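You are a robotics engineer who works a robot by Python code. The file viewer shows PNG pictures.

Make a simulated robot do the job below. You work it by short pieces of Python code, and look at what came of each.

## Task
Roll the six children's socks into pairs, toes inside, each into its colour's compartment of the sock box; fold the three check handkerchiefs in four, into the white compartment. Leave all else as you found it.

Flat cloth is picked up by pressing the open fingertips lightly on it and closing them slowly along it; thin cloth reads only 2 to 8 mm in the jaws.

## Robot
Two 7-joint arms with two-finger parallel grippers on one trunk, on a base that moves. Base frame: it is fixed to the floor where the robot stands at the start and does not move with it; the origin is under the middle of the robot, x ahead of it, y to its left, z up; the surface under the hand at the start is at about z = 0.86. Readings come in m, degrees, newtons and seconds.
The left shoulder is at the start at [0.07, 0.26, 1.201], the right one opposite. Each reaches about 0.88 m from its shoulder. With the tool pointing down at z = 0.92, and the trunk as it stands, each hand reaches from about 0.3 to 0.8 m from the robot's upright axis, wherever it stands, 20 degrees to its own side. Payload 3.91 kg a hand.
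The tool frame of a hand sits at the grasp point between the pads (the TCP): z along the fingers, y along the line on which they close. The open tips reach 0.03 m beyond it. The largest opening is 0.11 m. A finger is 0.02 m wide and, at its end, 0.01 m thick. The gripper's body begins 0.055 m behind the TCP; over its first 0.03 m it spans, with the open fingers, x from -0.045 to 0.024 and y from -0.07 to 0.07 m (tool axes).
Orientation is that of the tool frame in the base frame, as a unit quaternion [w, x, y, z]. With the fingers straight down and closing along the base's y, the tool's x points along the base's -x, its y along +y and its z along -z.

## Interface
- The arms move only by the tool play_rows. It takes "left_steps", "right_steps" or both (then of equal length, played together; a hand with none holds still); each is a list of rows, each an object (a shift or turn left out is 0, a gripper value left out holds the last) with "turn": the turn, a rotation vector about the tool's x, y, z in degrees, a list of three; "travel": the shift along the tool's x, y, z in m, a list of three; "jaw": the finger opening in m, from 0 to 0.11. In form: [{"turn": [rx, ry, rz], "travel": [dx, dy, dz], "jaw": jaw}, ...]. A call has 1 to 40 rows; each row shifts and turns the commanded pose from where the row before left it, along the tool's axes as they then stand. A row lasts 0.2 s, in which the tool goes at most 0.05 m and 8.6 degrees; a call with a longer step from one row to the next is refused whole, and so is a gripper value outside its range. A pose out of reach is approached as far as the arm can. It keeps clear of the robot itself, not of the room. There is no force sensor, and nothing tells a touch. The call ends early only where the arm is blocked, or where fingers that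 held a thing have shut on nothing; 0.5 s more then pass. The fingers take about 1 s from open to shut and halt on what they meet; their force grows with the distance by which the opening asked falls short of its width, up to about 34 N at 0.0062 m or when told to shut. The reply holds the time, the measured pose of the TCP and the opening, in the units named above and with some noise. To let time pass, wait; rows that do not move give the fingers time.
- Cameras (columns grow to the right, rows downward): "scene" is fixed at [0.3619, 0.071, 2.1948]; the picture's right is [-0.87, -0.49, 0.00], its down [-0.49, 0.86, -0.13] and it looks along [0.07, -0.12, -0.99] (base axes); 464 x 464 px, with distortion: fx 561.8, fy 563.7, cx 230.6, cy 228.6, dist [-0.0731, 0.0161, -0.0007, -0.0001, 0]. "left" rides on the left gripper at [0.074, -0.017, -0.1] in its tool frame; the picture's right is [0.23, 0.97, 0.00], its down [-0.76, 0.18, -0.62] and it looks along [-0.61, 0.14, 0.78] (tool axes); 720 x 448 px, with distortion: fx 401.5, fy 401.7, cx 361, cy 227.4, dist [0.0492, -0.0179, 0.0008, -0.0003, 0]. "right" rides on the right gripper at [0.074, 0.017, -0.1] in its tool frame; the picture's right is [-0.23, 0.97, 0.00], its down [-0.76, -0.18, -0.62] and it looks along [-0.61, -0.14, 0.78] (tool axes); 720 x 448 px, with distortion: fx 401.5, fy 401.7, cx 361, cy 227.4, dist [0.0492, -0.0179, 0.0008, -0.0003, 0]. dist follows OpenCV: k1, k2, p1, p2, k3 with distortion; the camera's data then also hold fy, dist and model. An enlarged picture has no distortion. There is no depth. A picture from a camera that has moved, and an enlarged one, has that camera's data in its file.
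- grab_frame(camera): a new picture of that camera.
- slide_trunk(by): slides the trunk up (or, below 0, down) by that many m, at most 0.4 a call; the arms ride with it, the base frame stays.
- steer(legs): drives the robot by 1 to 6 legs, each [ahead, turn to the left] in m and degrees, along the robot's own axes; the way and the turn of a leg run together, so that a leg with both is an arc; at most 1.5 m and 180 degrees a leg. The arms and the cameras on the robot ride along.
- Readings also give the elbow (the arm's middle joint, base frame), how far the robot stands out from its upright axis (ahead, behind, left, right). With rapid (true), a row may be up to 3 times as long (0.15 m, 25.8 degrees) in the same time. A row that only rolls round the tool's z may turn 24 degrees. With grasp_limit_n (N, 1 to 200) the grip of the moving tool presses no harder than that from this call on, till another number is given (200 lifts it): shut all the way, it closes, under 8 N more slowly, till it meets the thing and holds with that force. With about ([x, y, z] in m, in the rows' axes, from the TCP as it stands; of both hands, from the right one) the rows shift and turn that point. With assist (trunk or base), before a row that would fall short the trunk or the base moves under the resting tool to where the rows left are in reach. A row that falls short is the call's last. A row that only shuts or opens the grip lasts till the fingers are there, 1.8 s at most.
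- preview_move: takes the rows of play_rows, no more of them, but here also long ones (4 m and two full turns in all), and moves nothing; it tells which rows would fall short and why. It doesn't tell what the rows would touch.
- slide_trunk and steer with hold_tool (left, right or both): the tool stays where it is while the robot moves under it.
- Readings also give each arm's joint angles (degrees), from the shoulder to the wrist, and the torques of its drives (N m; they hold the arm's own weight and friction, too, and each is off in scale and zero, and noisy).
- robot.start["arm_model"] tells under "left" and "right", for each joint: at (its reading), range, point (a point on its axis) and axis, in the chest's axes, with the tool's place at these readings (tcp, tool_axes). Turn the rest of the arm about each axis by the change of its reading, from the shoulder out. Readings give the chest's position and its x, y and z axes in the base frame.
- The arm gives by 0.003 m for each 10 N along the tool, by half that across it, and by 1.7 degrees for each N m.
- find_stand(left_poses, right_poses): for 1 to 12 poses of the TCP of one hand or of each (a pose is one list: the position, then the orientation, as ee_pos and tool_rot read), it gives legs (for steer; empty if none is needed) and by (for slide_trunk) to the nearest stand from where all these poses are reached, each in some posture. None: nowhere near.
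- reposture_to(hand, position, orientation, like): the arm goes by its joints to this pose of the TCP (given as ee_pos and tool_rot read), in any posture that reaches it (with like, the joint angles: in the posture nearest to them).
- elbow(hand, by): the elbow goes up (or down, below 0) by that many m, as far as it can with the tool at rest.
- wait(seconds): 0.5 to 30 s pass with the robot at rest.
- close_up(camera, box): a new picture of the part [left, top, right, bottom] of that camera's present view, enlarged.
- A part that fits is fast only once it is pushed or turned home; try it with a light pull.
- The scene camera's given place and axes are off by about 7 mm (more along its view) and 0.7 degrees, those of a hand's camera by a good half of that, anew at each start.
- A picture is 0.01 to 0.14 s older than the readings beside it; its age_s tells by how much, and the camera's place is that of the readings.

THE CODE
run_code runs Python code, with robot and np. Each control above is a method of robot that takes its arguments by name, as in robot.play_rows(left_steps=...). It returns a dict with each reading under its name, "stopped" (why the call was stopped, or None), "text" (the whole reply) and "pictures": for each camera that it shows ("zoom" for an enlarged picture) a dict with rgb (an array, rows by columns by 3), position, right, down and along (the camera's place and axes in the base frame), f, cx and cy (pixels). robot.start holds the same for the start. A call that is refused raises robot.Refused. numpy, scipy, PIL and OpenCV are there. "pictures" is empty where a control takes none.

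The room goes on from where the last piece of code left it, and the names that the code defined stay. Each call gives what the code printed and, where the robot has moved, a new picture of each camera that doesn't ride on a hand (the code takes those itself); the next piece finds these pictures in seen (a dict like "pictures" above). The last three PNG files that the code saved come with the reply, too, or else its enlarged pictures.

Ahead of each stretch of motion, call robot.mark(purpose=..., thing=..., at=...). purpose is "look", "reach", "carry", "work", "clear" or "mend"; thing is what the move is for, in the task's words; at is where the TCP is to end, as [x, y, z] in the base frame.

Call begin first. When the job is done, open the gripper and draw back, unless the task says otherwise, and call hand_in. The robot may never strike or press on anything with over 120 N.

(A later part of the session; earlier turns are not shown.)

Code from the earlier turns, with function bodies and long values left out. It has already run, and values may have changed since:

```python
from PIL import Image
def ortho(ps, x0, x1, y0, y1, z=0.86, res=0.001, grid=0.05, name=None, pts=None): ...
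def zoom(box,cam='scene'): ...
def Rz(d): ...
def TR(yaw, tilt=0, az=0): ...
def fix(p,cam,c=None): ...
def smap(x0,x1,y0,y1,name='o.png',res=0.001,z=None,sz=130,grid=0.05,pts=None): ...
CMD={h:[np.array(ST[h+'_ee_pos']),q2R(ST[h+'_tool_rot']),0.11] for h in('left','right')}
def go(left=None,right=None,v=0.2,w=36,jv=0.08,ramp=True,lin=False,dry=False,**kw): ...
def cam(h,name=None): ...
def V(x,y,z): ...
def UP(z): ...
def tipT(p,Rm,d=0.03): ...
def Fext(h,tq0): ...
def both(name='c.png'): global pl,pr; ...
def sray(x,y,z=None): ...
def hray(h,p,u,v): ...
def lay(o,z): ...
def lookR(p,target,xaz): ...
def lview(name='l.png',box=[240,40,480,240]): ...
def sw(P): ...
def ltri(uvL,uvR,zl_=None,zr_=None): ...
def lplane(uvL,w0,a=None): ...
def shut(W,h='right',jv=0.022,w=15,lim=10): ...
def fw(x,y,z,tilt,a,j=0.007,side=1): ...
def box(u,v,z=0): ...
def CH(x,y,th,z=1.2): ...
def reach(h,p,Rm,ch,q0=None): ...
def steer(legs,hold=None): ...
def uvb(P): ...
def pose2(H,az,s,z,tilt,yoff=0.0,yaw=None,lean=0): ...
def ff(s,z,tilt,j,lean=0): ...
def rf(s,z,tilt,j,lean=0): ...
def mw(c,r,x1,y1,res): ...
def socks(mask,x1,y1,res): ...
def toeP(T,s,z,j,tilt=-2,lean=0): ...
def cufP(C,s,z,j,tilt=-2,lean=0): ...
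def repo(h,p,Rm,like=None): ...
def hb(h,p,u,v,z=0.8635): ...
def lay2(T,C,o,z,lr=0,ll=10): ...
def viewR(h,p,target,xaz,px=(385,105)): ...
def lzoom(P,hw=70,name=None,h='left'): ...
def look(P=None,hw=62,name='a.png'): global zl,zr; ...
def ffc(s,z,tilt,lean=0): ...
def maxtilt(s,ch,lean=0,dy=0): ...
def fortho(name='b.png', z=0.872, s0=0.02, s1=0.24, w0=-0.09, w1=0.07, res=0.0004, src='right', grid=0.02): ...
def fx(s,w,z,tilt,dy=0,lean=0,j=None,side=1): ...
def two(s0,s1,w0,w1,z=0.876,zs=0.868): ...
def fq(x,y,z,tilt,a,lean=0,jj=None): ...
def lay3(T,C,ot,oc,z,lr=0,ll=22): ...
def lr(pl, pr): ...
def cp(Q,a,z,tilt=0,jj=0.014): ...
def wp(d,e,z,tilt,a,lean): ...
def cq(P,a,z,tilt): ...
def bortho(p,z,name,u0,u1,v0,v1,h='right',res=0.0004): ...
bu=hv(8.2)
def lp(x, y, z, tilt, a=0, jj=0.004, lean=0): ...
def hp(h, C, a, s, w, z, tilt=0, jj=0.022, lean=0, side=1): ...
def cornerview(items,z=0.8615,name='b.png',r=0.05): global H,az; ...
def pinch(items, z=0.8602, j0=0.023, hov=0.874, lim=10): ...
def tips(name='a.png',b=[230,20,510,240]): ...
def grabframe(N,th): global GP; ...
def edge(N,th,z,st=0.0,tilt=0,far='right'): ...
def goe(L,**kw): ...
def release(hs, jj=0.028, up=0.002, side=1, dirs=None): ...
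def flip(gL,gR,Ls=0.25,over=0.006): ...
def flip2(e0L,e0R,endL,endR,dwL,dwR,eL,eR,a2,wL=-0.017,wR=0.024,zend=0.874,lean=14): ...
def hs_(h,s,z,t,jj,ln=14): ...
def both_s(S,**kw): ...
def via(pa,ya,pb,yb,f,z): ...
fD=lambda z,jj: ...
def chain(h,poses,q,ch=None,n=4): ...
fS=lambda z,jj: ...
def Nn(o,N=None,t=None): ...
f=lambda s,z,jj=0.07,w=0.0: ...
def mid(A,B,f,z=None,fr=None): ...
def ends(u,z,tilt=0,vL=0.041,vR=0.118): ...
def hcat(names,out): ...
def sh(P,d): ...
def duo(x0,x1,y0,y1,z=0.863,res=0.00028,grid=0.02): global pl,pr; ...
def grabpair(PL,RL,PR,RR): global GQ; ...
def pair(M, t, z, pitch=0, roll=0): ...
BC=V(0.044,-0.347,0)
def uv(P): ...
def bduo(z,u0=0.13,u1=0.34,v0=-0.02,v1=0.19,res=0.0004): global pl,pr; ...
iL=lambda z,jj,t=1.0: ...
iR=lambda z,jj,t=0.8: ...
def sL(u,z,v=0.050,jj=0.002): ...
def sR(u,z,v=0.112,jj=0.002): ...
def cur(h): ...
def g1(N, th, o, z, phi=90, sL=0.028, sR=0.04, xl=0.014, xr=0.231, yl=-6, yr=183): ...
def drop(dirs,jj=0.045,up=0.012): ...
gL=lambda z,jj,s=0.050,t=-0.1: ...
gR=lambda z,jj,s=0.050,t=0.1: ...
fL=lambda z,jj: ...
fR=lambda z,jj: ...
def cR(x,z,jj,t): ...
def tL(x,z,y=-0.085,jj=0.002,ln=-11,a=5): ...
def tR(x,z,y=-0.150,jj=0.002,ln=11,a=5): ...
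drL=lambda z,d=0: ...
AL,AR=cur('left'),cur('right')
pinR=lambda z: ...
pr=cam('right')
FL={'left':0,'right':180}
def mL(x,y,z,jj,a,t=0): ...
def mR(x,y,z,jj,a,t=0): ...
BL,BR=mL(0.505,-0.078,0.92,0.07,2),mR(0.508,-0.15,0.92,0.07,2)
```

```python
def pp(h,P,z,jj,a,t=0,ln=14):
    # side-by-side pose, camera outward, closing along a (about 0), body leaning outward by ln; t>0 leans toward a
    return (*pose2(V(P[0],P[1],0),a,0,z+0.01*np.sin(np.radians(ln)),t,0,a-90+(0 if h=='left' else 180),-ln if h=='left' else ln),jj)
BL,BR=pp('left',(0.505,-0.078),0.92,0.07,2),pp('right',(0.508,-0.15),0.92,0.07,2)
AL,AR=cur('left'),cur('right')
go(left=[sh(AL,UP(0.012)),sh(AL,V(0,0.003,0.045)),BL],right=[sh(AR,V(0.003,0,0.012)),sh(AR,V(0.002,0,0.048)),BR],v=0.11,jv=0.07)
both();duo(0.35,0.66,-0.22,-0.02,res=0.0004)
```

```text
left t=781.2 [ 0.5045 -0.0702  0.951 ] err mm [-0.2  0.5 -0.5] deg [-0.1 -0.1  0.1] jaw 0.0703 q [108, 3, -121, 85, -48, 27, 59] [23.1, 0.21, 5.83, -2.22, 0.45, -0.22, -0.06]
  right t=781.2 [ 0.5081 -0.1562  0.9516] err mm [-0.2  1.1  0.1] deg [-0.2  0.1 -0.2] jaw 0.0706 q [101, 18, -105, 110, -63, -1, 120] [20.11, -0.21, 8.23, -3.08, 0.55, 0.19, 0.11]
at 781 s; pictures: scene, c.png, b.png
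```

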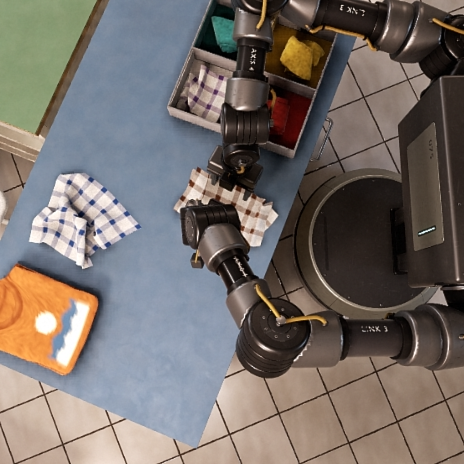

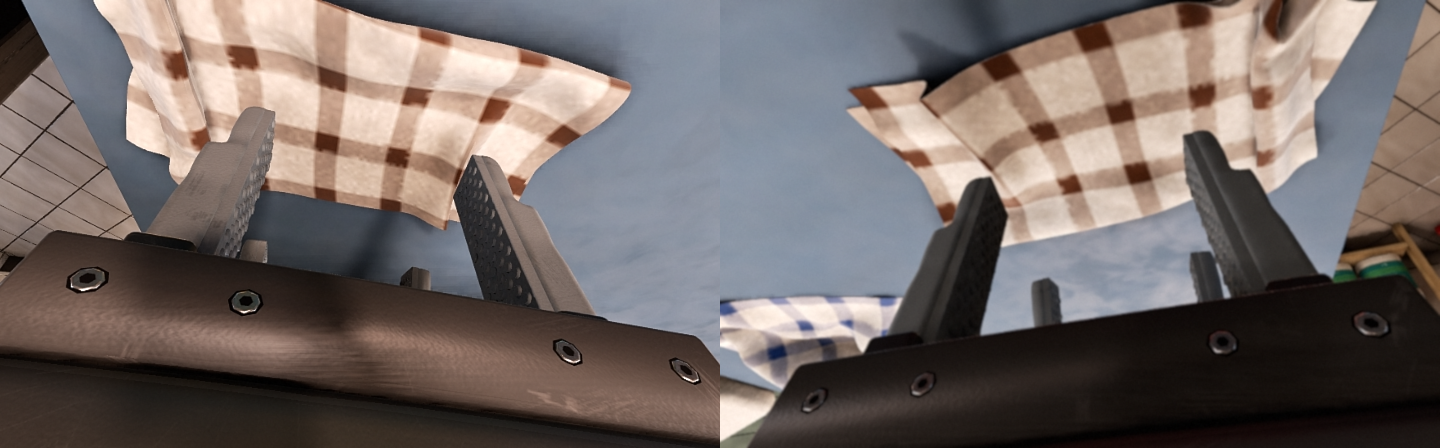

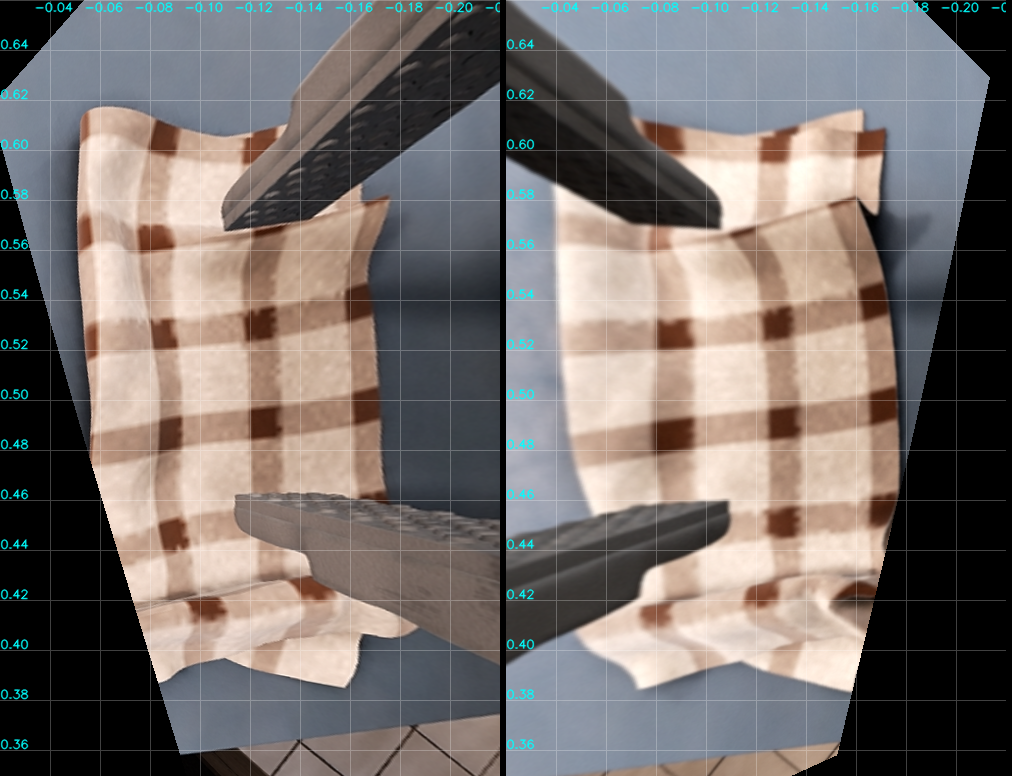

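```python
QL,QR,aQ=(0.495,-0.070),(0.499,-0.143),3
fL=lambda z,jj:pp('left',QL,z,jj,aQ);fR=lambda z,jj:pp('right',QR,z,jj,aQ)
robot.mark(purpose='work',thing='brown check handkerchief',at=[float(x) for x in fL(0.858,0.002)[0]])
go(left=[fL(0.88,0.062),fL(0.858,0.062)],right=[fR(0.88,0.062),fR(0.858,0.062)],v=0.06)
go(left=[fL(0.858,0.018)],right=[fR(0.858,0.018)],jv=0.028,ramp=False,lin=True)
tips('a.png',[200,30,540,300])
```

```text
left t=782.9 [ 0.4937 -0.062   0.893 ] err mm [-0.9  0.8  3.5] deg [-0.1 -0.2  0.2] jaw 0.0622 q [101, 4, -123, 85, -46, 21, 58] [19.94, -0.69, 4.51, -0.79, 0.04, -0.18, -0.01]
  right t=782.9 [ 0.4985 -0.1496  0.8932] err mm [-0.9  0.6  3.7] deg [ 0.1 -0.3 -0.2] jaw 0.0613 q [94, 16, -108, 107, -60, -7, 116] [17.51, 1.13, 5.84, -0.79, 0.26, 0.37, 0.12]
  left t=787.5 [ 0.4929 -0.0624  0.8929] err mm [-1.7  0.4  3.4] deg [ 0.2 -0.3 -0. ] jaw 0.0171 q [102, 4, -124, 86, -46, 21, 59] [20.26, -0.09, 4.57, -0.83, 0.25, -0.52, -0.03]
  right t=787.5 [ 0.4982 -0.1494  0.8932] err mm [-1.2  0.8  3.7] deg [ 0.1  0.1 -0.1] jaw 0.0162 q [94, 16, -108, 106, -61, -7, 116] [17.78, 1.23, 5.35, -0.67, 0.06, 0.19, 0.14]
at 788 s; pictures: scene, a.png
```

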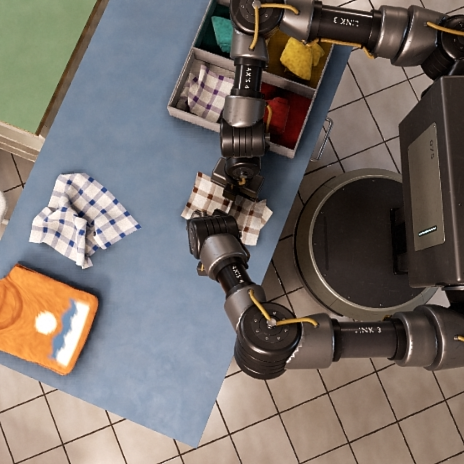

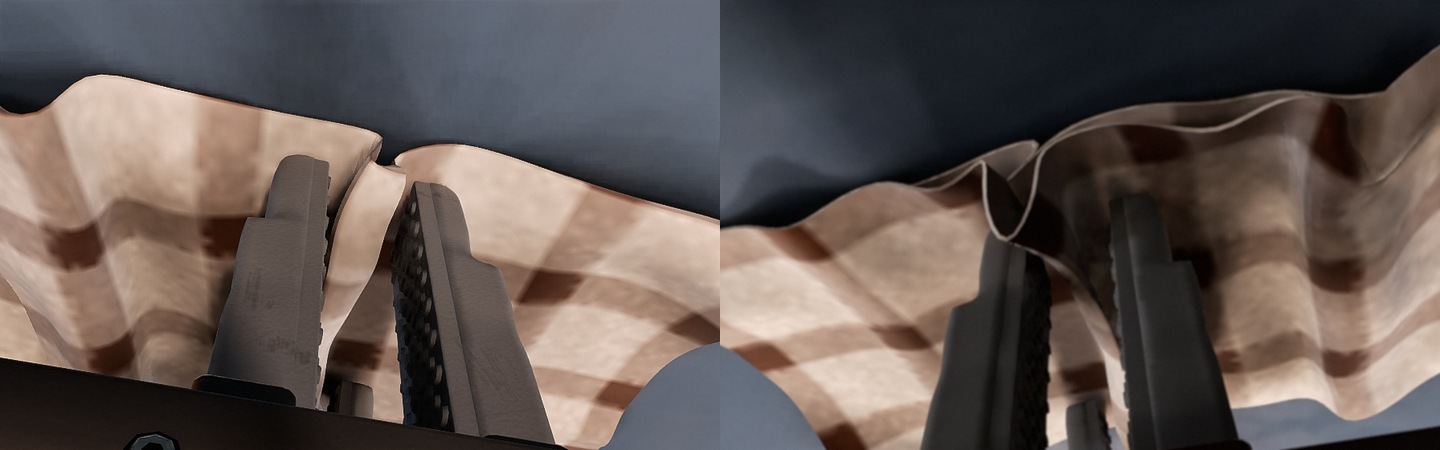

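```python
go(left=[(fL(0.858,0.002)[0],None,0.0)],right=[(fR(0.858,0.002)[0],None,0.0)],ramp=False,jv=0.025,v=0.015)
tips('a.png',[200,30,540,300])
PL0,PR0=fL(0.8585,0),fR(0.8585,0)
robot.mark(purpose='carry',thing='brown check handkerchief',at=[float(x) for x in PL0[0]+UP(0.05)])
go(left=[sh(PL0,UP(0.05))],right=[sh(PR0,UP(0.05))],v=0.06)
both()
```

```text
left t=789.3 [ 0.4941 -0.0627  0.8932] err mm [-0.5  0.1  3.7] deg [ 0.  -0.1  0.1] jaw 0.0025 q [102, 4, -124, 85, -46, 22, 58] [18.86, 0.15, 4.34, -0.87, 0.15, -0.69, 0.0]
  right t=789.3 [ 0.498  -0.1494  0.8931] err mm [-1.4  0.8  3.6] deg [ 0.3 -0.2 -0. ] jaw 0.0025 q [94, 16, -107, 107, -60, -8, 116] [16.76, 1.69, 5.47, -0.01, -0.11, 0.18, 0.16]
  left t=791.0 [ 0.4938 -0.0622  0.9403] err mm [-0.8  0.6  0.3] deg [0.  0.1 0.2] jaw 0.0025 q [106, 5, -121, 88, -49, 25, 60] [23.0, 0.21, 5.93, -1.98, 0.21, -0.26, -0.09]
  right t=791.0 [ 0.4987 -0.1491  0.9403] err mm [-0.7  1.1  0.3] deg [ 0.1 -0.1 -0.2] jaw 0.0025 q [100, 17, -105, 109, -63, -2, 119] [20.75, 1.39, 7.59, -2.23, 0.24, 0.29, 0.15]
at 791 s; pictures: scene, a.png, c.png
```

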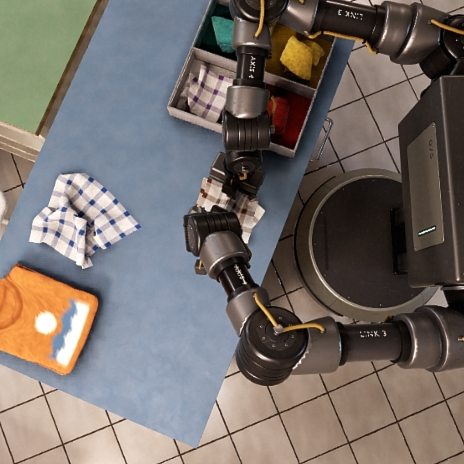

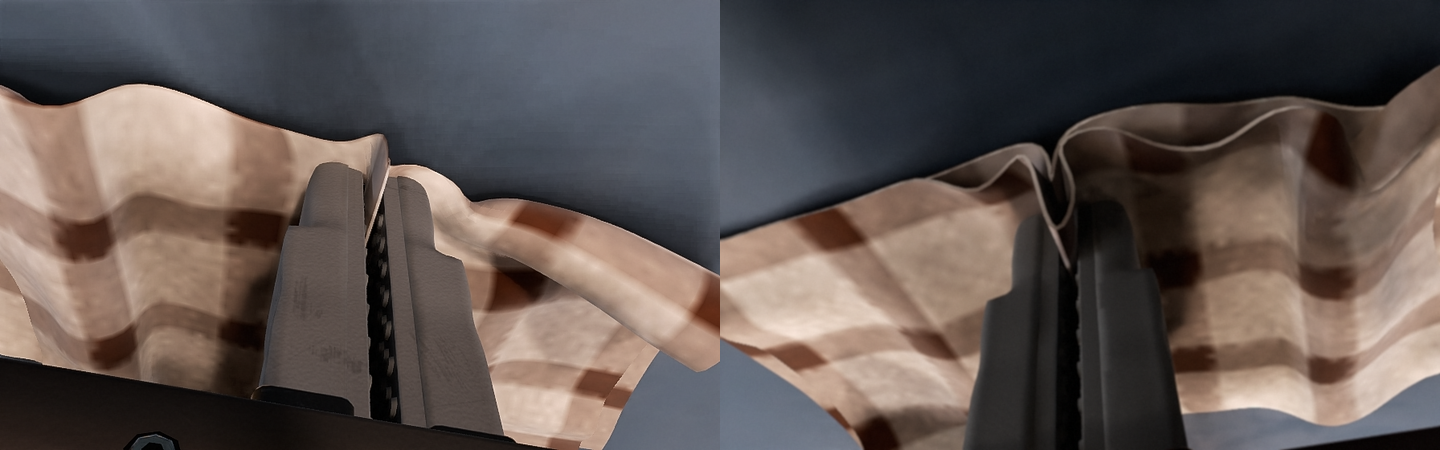

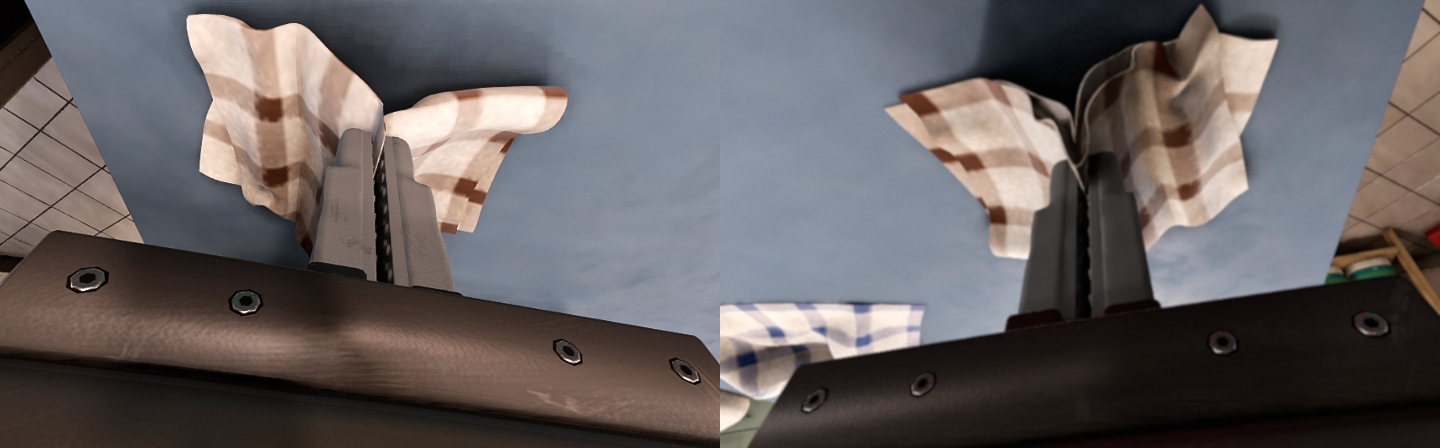

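```python
M0,t0=grabpair(PL0[0],PL0[1],PR0[0],PR0[1])
turn=-26.5;vM=0.078
Mb=box(0.235,vM);Mpre=BC+Rz(-turn)@(Mb-BC);print(Mb,Mpre)
L=[pair(M0+V(0.005,0.003,0),t0+2,0.975),pair((M0+Mpre)/2,t0+17,1.02),pair(Mpre,8.2-turn,1.04,-2)]
robot.mark(purpose='carry',thing='brown check handkerchief',at=[float(Mb[0]),float(Mb[1]),1.07])
goe(L,v=0.11,w=25)
both();tips('a.png',[220,0,520,230])
```

```text
mid [ 0.497  -0.1065  0.8609] th 3.1 sep 0.0731
[ 0.6638667  -0.33774609  0.        ] [ 0.59461093 -0.06213519  0.        ]
  left t=793.7 [ 0.568  -0.0262  1.0692] err mm [-0.8  0.5  0.1] deg [0.2 0.  0.1] jaw 0.0025 q [115, 2, -116, 71, -59, 33, 80] [24.18, 2.29, 5.72, -3.06, 0.25, -0.53, 0.03]
  right t=793.7 [ 0.6177 -0.0975  1.0696] err mm [-1.   1.2  0.5] deg [ 0.  -0.2 -0.1] jaw 0.0022 q [113, 9, -112, 71, -66, 33, 62] [22.44, 1.69, 6.59, -4.76, 0.48, 0.04, 0.2]
at 794 s; pictures: scene, c.png, a.png
```

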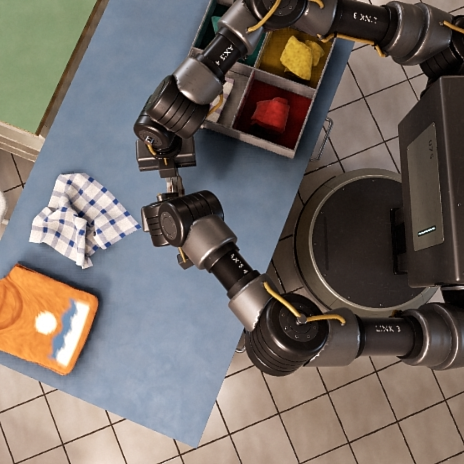

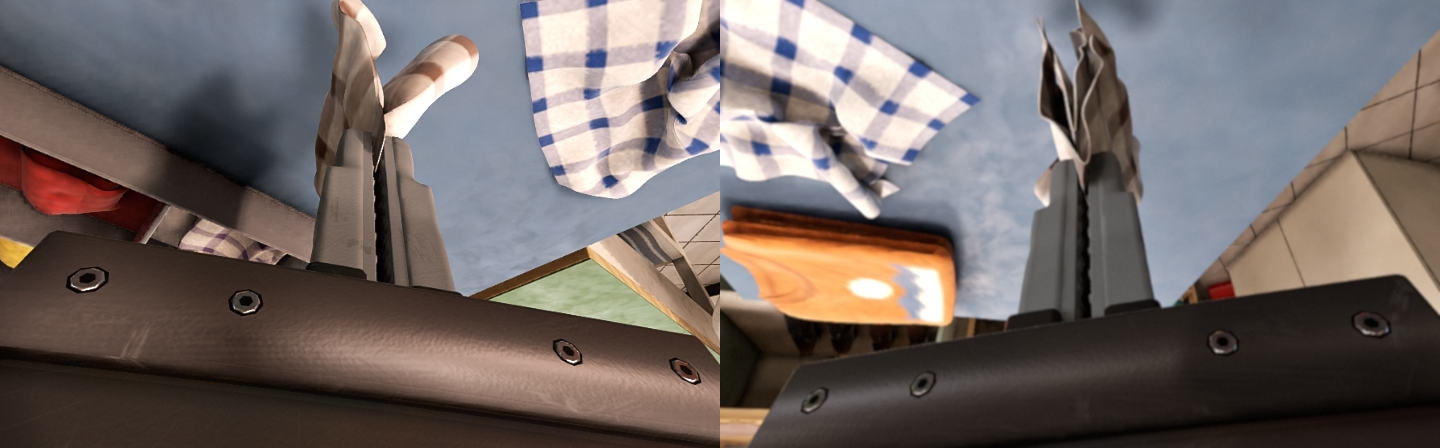

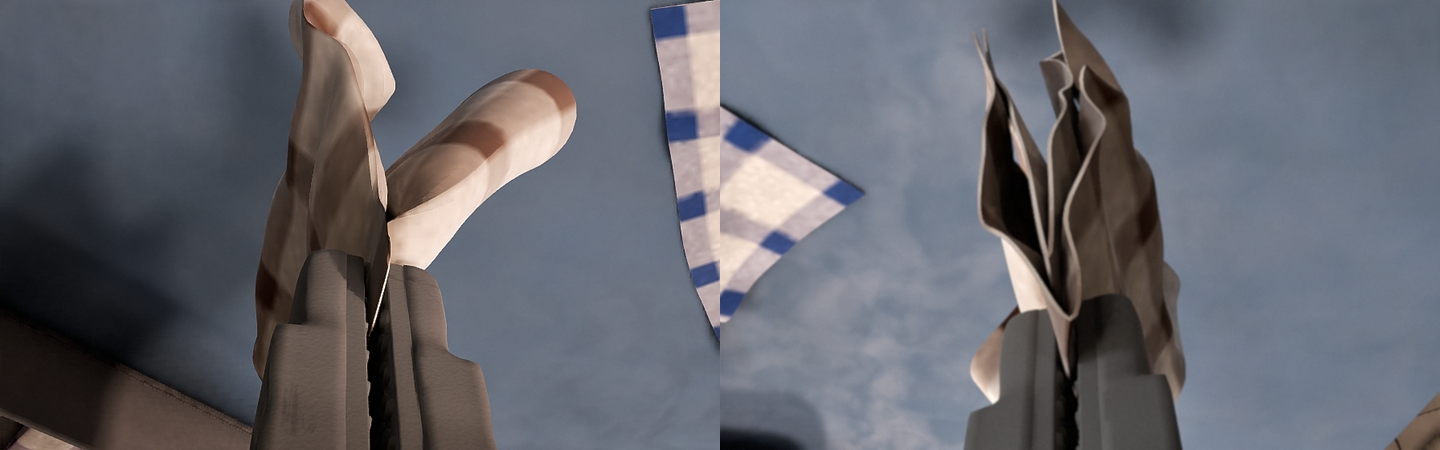

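```python
steer([[0,turn]])
both()
z=zoom([160,40,280,160]);Image.fromarray(z['rgb']).save('a.png')
for h in CMD: print(h,uv(CMD[h][0]+0.03*CMD[h][1][:,2]))
bduo(0.95,0.14,0.34,-0.04,0.2)
```

```text
steer None [0.0419, -0.3441, 3.9] [0.0446, -0.348, 1.2023]
  left t=796.2 [ 0.6561 -0.2942  1.0688] err mm [  87.3 -267.5   -0.3] deg [ -0.1  -0.1 -26.5] jaw 0.0025 q [115, 3, -116, 71, -58, 33, 80] 
  right t=796.2 [ 0.6688 -0.3807  1.0696] err mm [  50.1 -282.     0.5] deg [  0.1  -0.1 -26.5] jaw 0.0025 q [113, 9, -112, 71, -66, 33, 62] 
left [0.2345 0.0411 1.0397]
right [0.2349 0.114  1.0405]
at 797 s; pictures: scene, c.png, a.png, b.png
```

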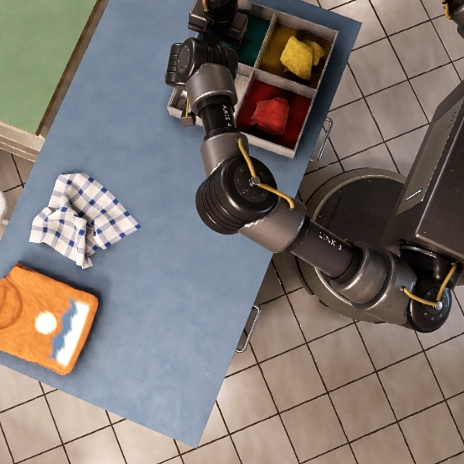

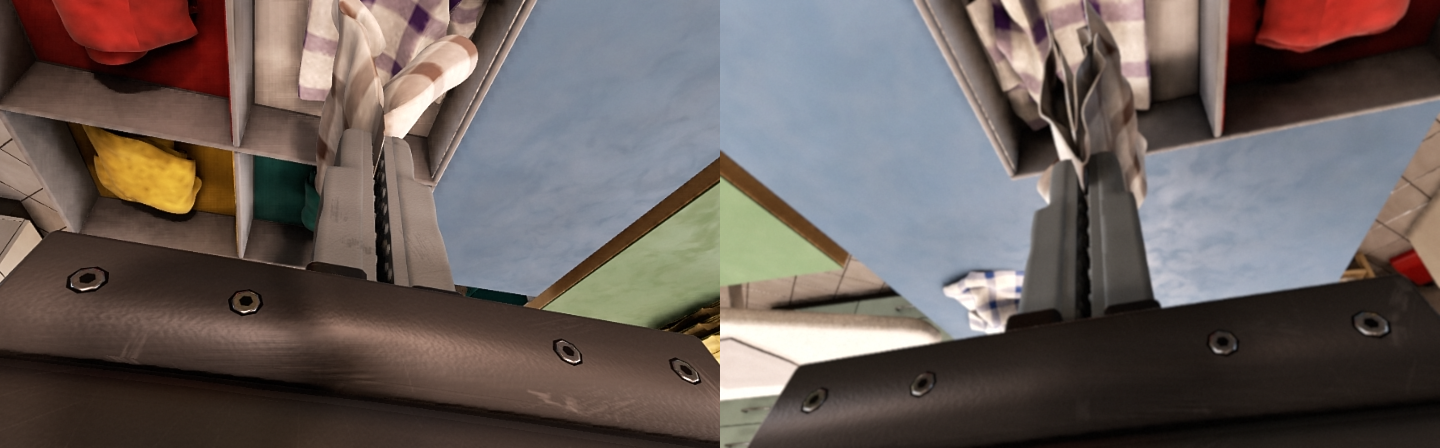

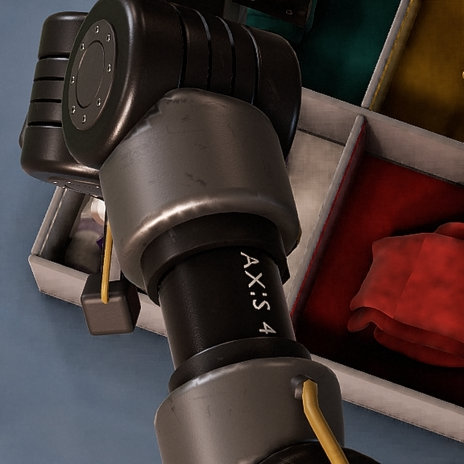

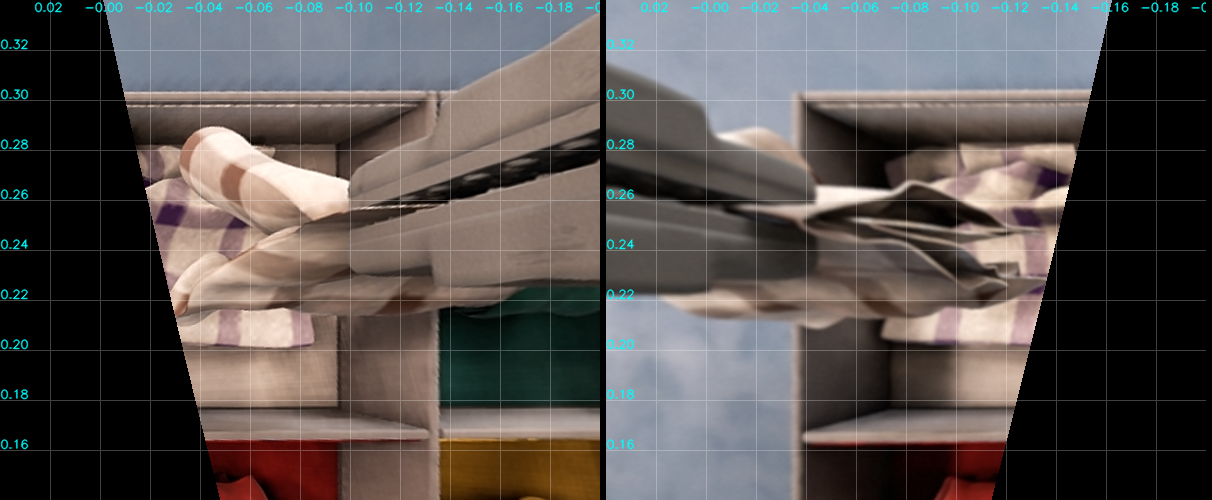

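```python
vM=0.076
L=[pair(box(0.27,vM),8.2,1.015,-12),pair(box(0.287,vM),8.2,0.982,-18),pair(box(0.272,vM),8.2,0.963,-19),pair(box(0.243,vM),8.2,0.945,-20)]
robot.mark(purpose='carry',thing='brown check handkerchief',at=[float(x) for x in L[-1]['left'][0]])
goe(L,v=0.06,w=25)
both();bduo(0.885);tips('a.png',[220,0,560,230])
```

```text
left t=799.8 [ 0.6548 -0.2922  0.9717] err mm [-0.6  0.5 -0.7] deg [ 0.  -0.1 -0.2] jaw 0.0025 q [108, 6, -118, 90, -49, -2, 87] [23.0, 1.33, 6.09, -2.42, 0.21, -0.68, -0.09]
  right t=799.8 [ 0.6675 -0.3784  0.9725] err mm [-0.4  1.   0.2] deg [-0.2 -0.2  0. ] jaw 0.0022 q [104, 17, -112, 92, -52, -1, 69] [22.86, 1.51, 8.52, -3.61, 0.37, -0.19, 0.1]
at 800 s; pictures: scene, c.png, b.png, a.png
```

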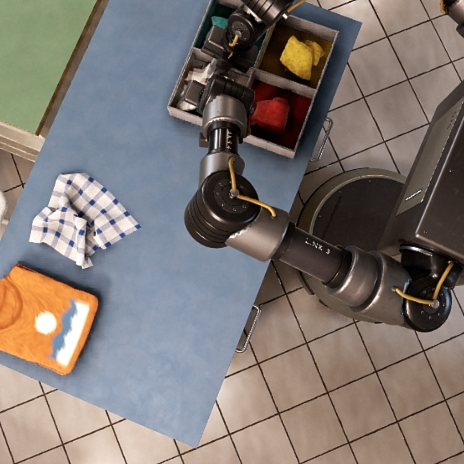

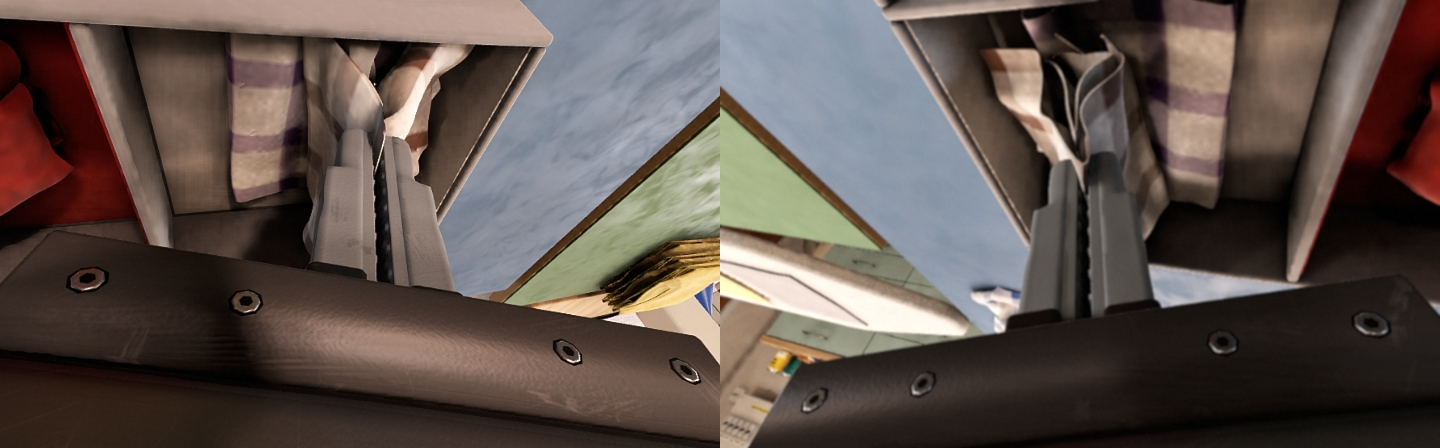

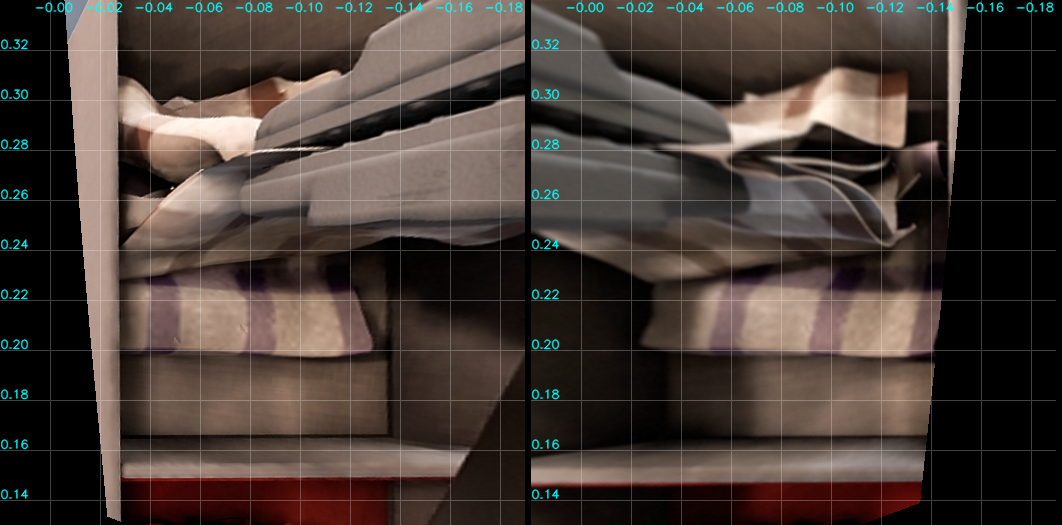

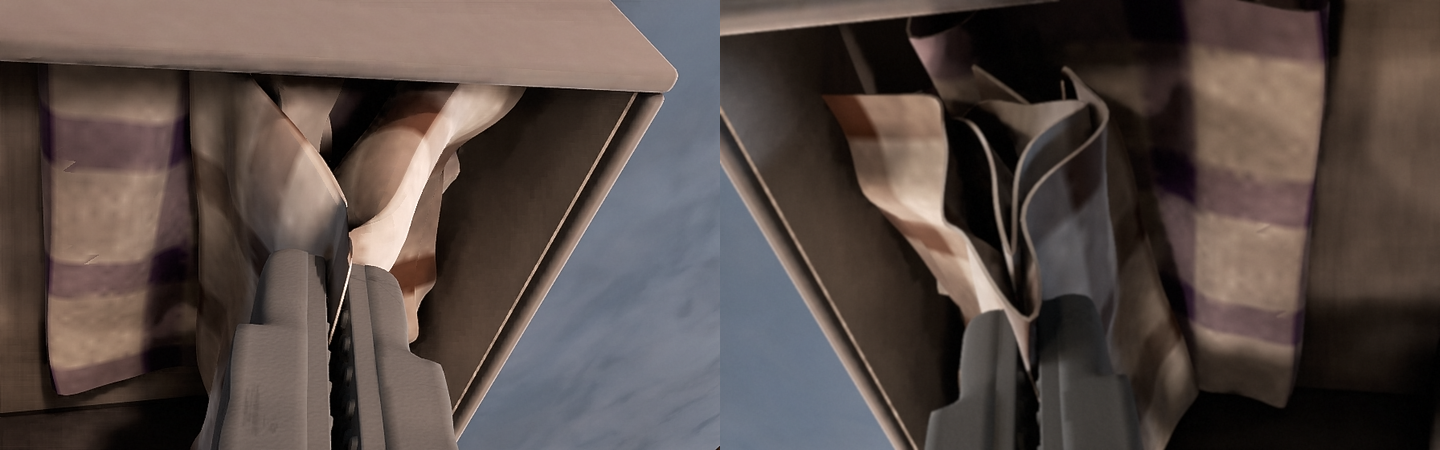

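```python
L=[pair(box(0.218,vM),8.2,0.928,-23),pair(box(0.202,vM),8.2,0.906,-26)]
goe(L,v=0.05,w=25)
both();tips('a.png',[220,30,560,260])
```

```text
left t=801.6 [ 0.612  -0.2982  0.9321] err mm [-0.1  0.7 -0.1] deg [-0.1  0.  -0.1] jaw 0.0025 q [105, 6, -120, 101, -49, -18, 94] [21.94, 0.58, 5.96, -1.14, -0.05, -0.85, 0.01]
  right t=801.6 [ 0.6248 -0.3845  0.9322] err mm [0.3 1.2 0. ] deg [-0.1  0.2  0.1] jaw 0.0022 q [100, 20, -113, 105, -49, -18, 74] [20.48, 2.58, 8.2, -1.98, 0.42, -0.37, 0.2]
at 802 s; pictures: scene, c.png, a.png
```

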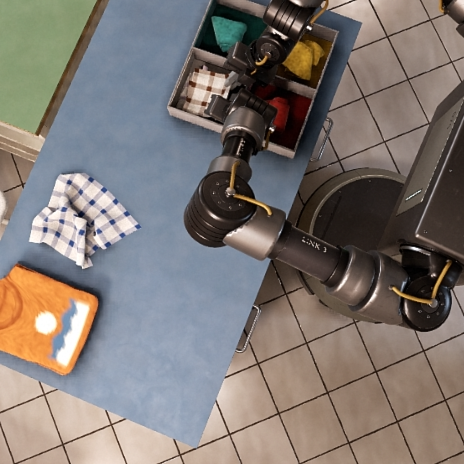

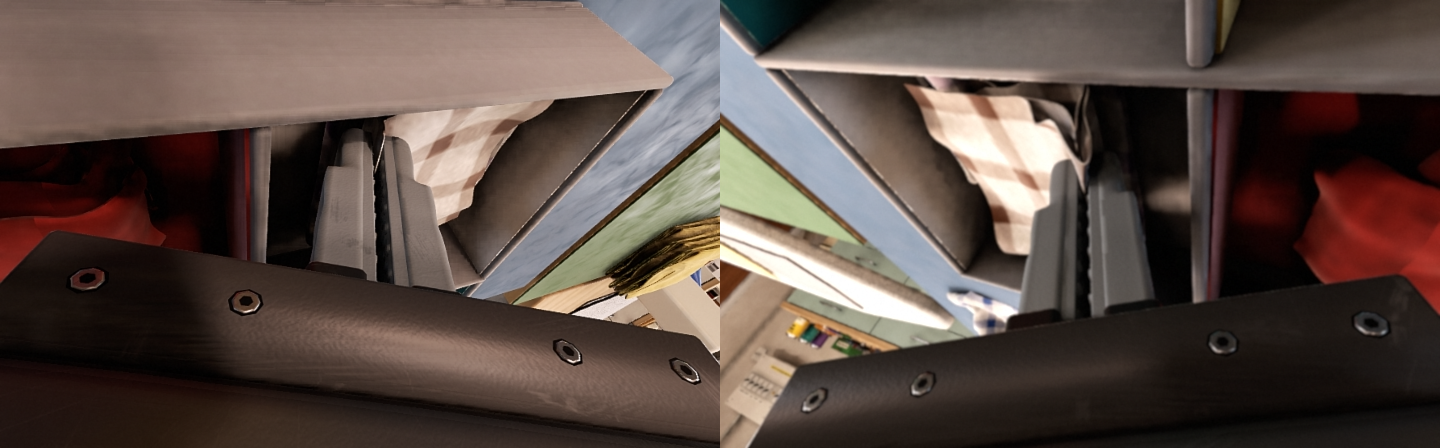

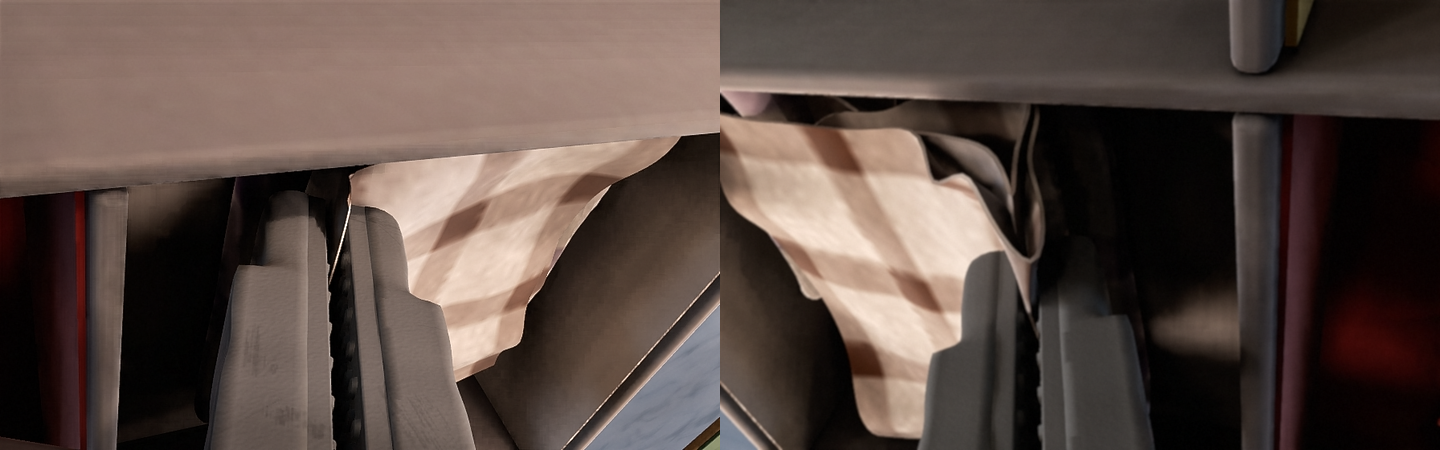

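```python
robot.mark(purpose='clear',thing='brown check handkerchief',at=[float(x) for x in CMD['left'][0]+UP(0.06)])
W={};W2={}
for h in CMD:
    p,Rm,_=CMD[h];y=Rm[:,1]*np.sign(Rm[:,1]@bu);CMD[h][2]=0.002
    W[h]=[(p-y*0.005+UP(0.003),Rm,0.017)]
go(**W,jv=0.04,ramp=False,quiet=True)
tips('a.png',[220,30,560,260])
L=[pair(box(0.19,vM),8.2,0.93,-24),pair(box(0.19,vM),8.2,0.965,-18)]
goe(L,v=0.06,w=25)
both();bduo(0.885)
```

```text
left t=804.5 [ 0.6032 -0.2992  0.9927] err mm [-0.7  0.9  0. ] deg [-0.1 -0.2 -0. ] jaw 0.0174 q [111, 8, -115, 100, -53, -3, 96] [21.84, 0.09, 6.55, -1.44, 0.37, -0.77, 0.03]
  right t=804.5 [ 0.6159 -0.3862  0.9927] err mm [-0.5  0.6  0. ] deg [-0.1 -0.3  0.2] jaw 0.0174 q [107, 20, -110, 104, -55, -2, 78] [20.03, 0.99, 7.9, -3.18, 0.75, -0.09, 0.21]
at 804 s; pictures: scene, a.png, c.png, b.png
```

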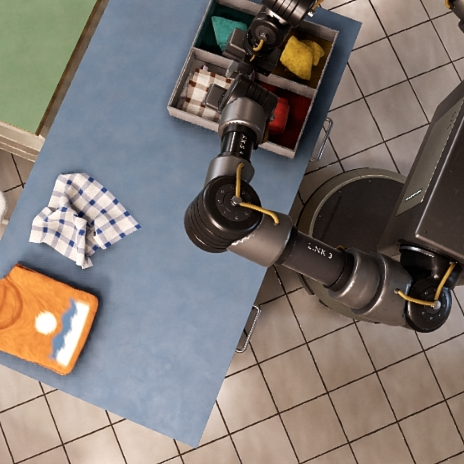

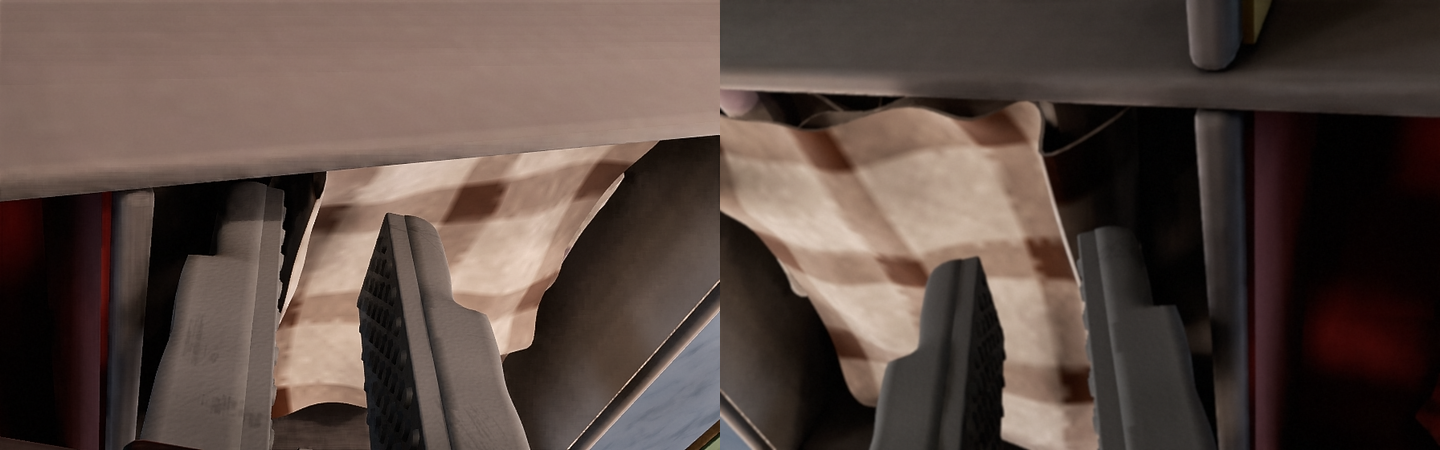

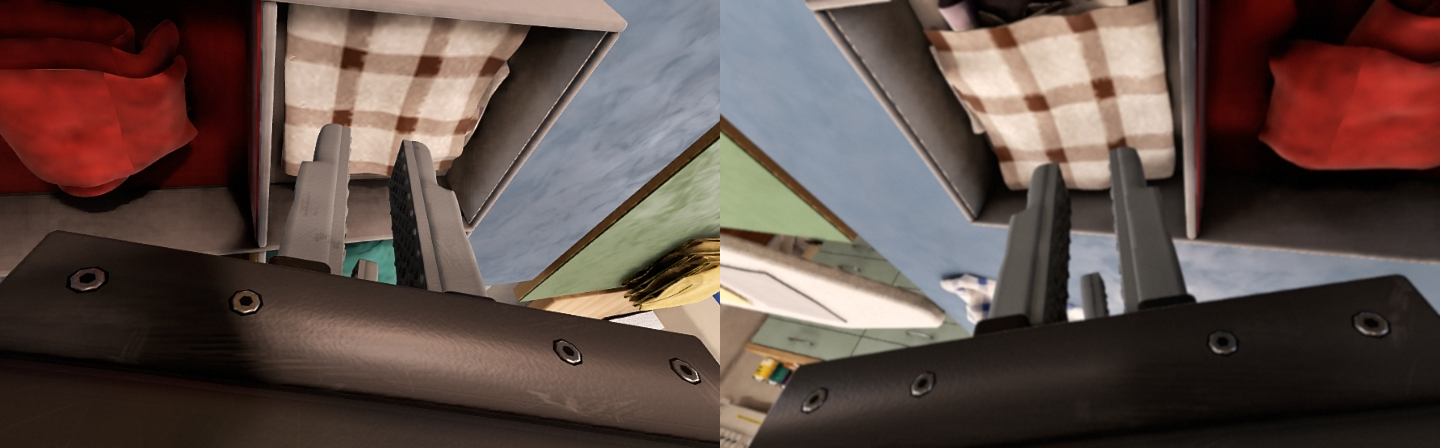

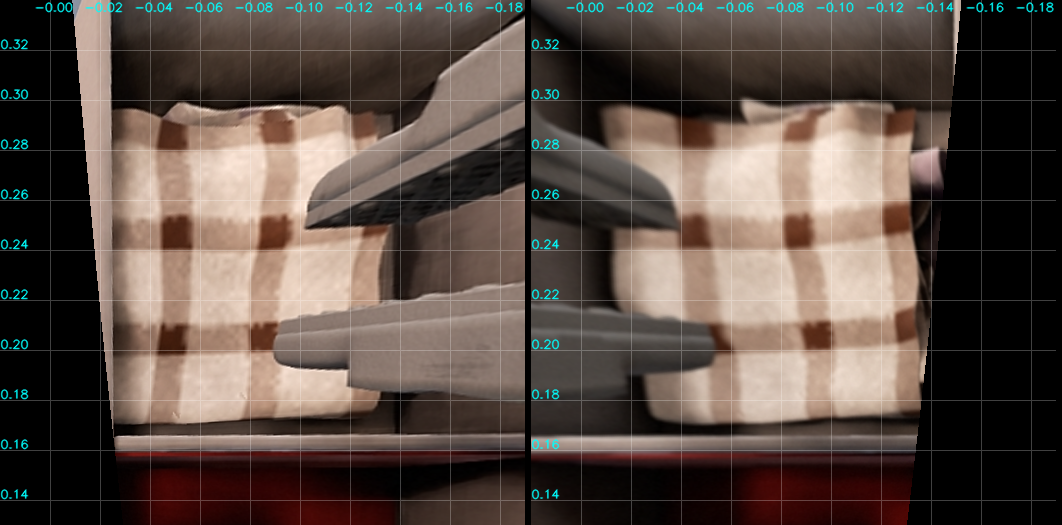

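```python
smap(0.62,0.94,-0.08,0.26,'o.png',res=0.0004,sz=70,z=0.866,grid=0.02)
```

```text
at 804 s; pictures: o.png
```

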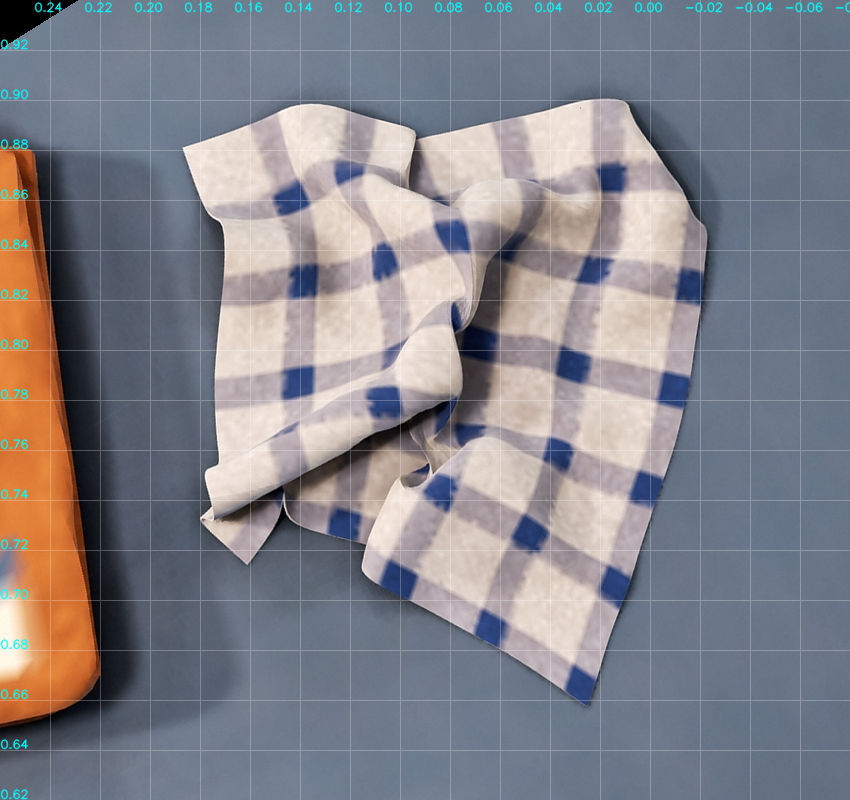

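```python
Pp=(0.702,0.060)
AL,AR=cur('left'),cur('right')
BL=lp(Pp[0],Pp[1],0.885,22,5)
pR=BC+Rz(-26)@(V(0.64,-0.15,0)-BC)+UP(0.995);BR=(pR,TR(160),0.03)
robot.mark(purpose='reach',thing='blue check handkerchief',at=[float(x) for x in lp(*Pp,0.8606,22,5)[0]])
go(left=[mid(AL,BL,0.4,1.0),mid(AL,BL,0.9,0.95),BL],right=[mid(AR,BR,0.25,1.0,0.15),mid(AR,BR,0.8,0.997,0.75),BR],v=0.2,w=40)
pl=cam('left','a.png');ortho([fix(pl,'left')],0.64,0.78,-0.04,0.13,z=0.863,res=0.0003,grid=0.02,name='b.png')
```

```text
left t=807.4 [0.6996 0.0611 0.9165] err mm [-0.4  1.3 -0.1] deg [-0.2  0.  -0. ] jaw 0.005 q [101, 37, -123, 78, -50, -1, 45] [23.68, -2.1, 6.46, -1.35, 0.52, -0.75, 0.03]
  right t=807.4 [ 0.6661 -0.4301  0.9956] err mm [0.1 1.1 0.6] deg [ 0.  -0.   0.1] jaw 0.0294 q [114, 5, -130, 75, -59, 32, 4] [22.84, 2.3, 5.73, -4.77, 0.16, 0.06, 0.18]
at 807 s; pictures: scene, a.png, b.png
```

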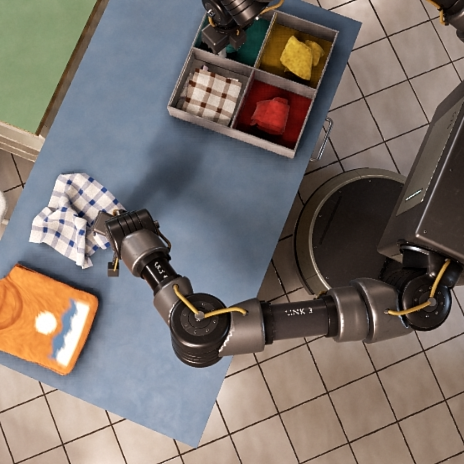

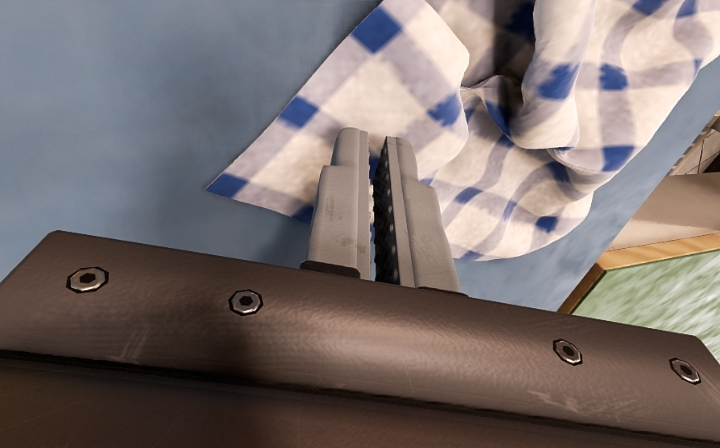

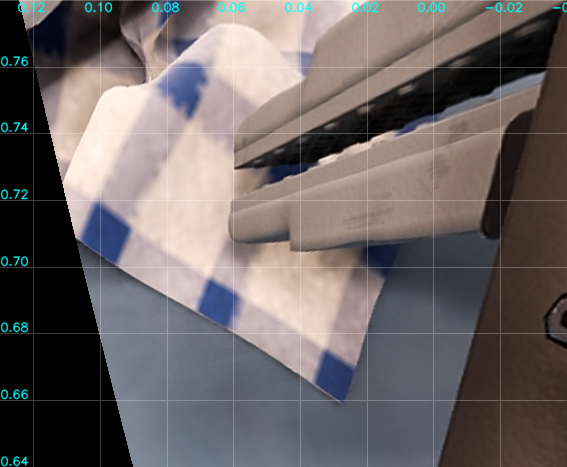

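```python
print(cur('left'));print(cur('right'))
print(FL,BC,Pp)
```

```text
[array([0.70004112, 0.05982862, 0.91656158]), array([[-8.71557427e-02,  9.23655640e-01,  3.73181102e-01],
       [ 9.96194698e-01,  8.08093975e-02,  3.26491159e-02],
       [ 1.66533454e-16,  3.74606593e-01, -9.27183855e-01]]), 0.005930522651194527]
[array([ 0.66604037, -0.43120678,  0.995     ]), array([[ 9.39692621e-01, -3.42020143e-01, -9.41277184e-18],
       [-3.42020143e-01, -9.39692621e-01, -1.34229844e-17],
       [-4.25418119e-18,  1.58328369e-17, -1.00000000e+00]]), 0.03]
{'left': 0, 'right': 180} [ 0.044 -0.347  0.   ] (0.702, 0.06)
at 807 s; pictures: none, as the robot has not moved
```

```python
try:
    smap(0.25,1.0,-0.6,0.5,'m.png')
except Exception as e:
    print(e)
```

```text
at 807 s; pictures: m.png
```

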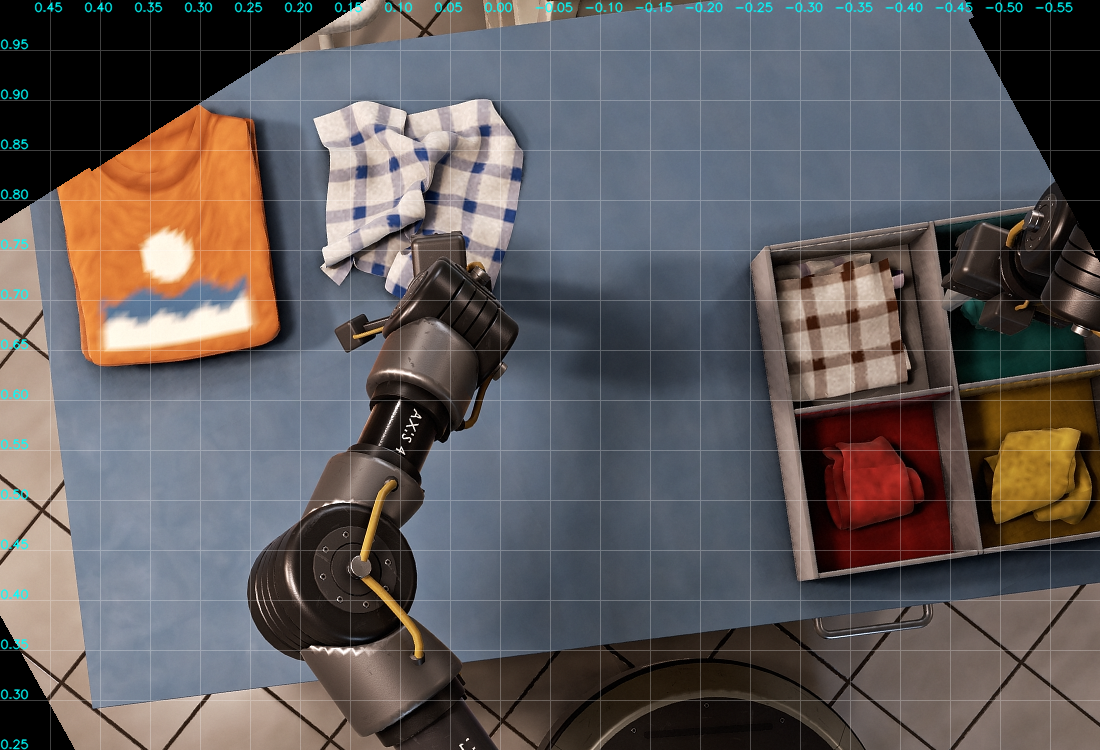

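```python
cam('left','a.png')
```

```text
at 807 s; pictures: a.png
```

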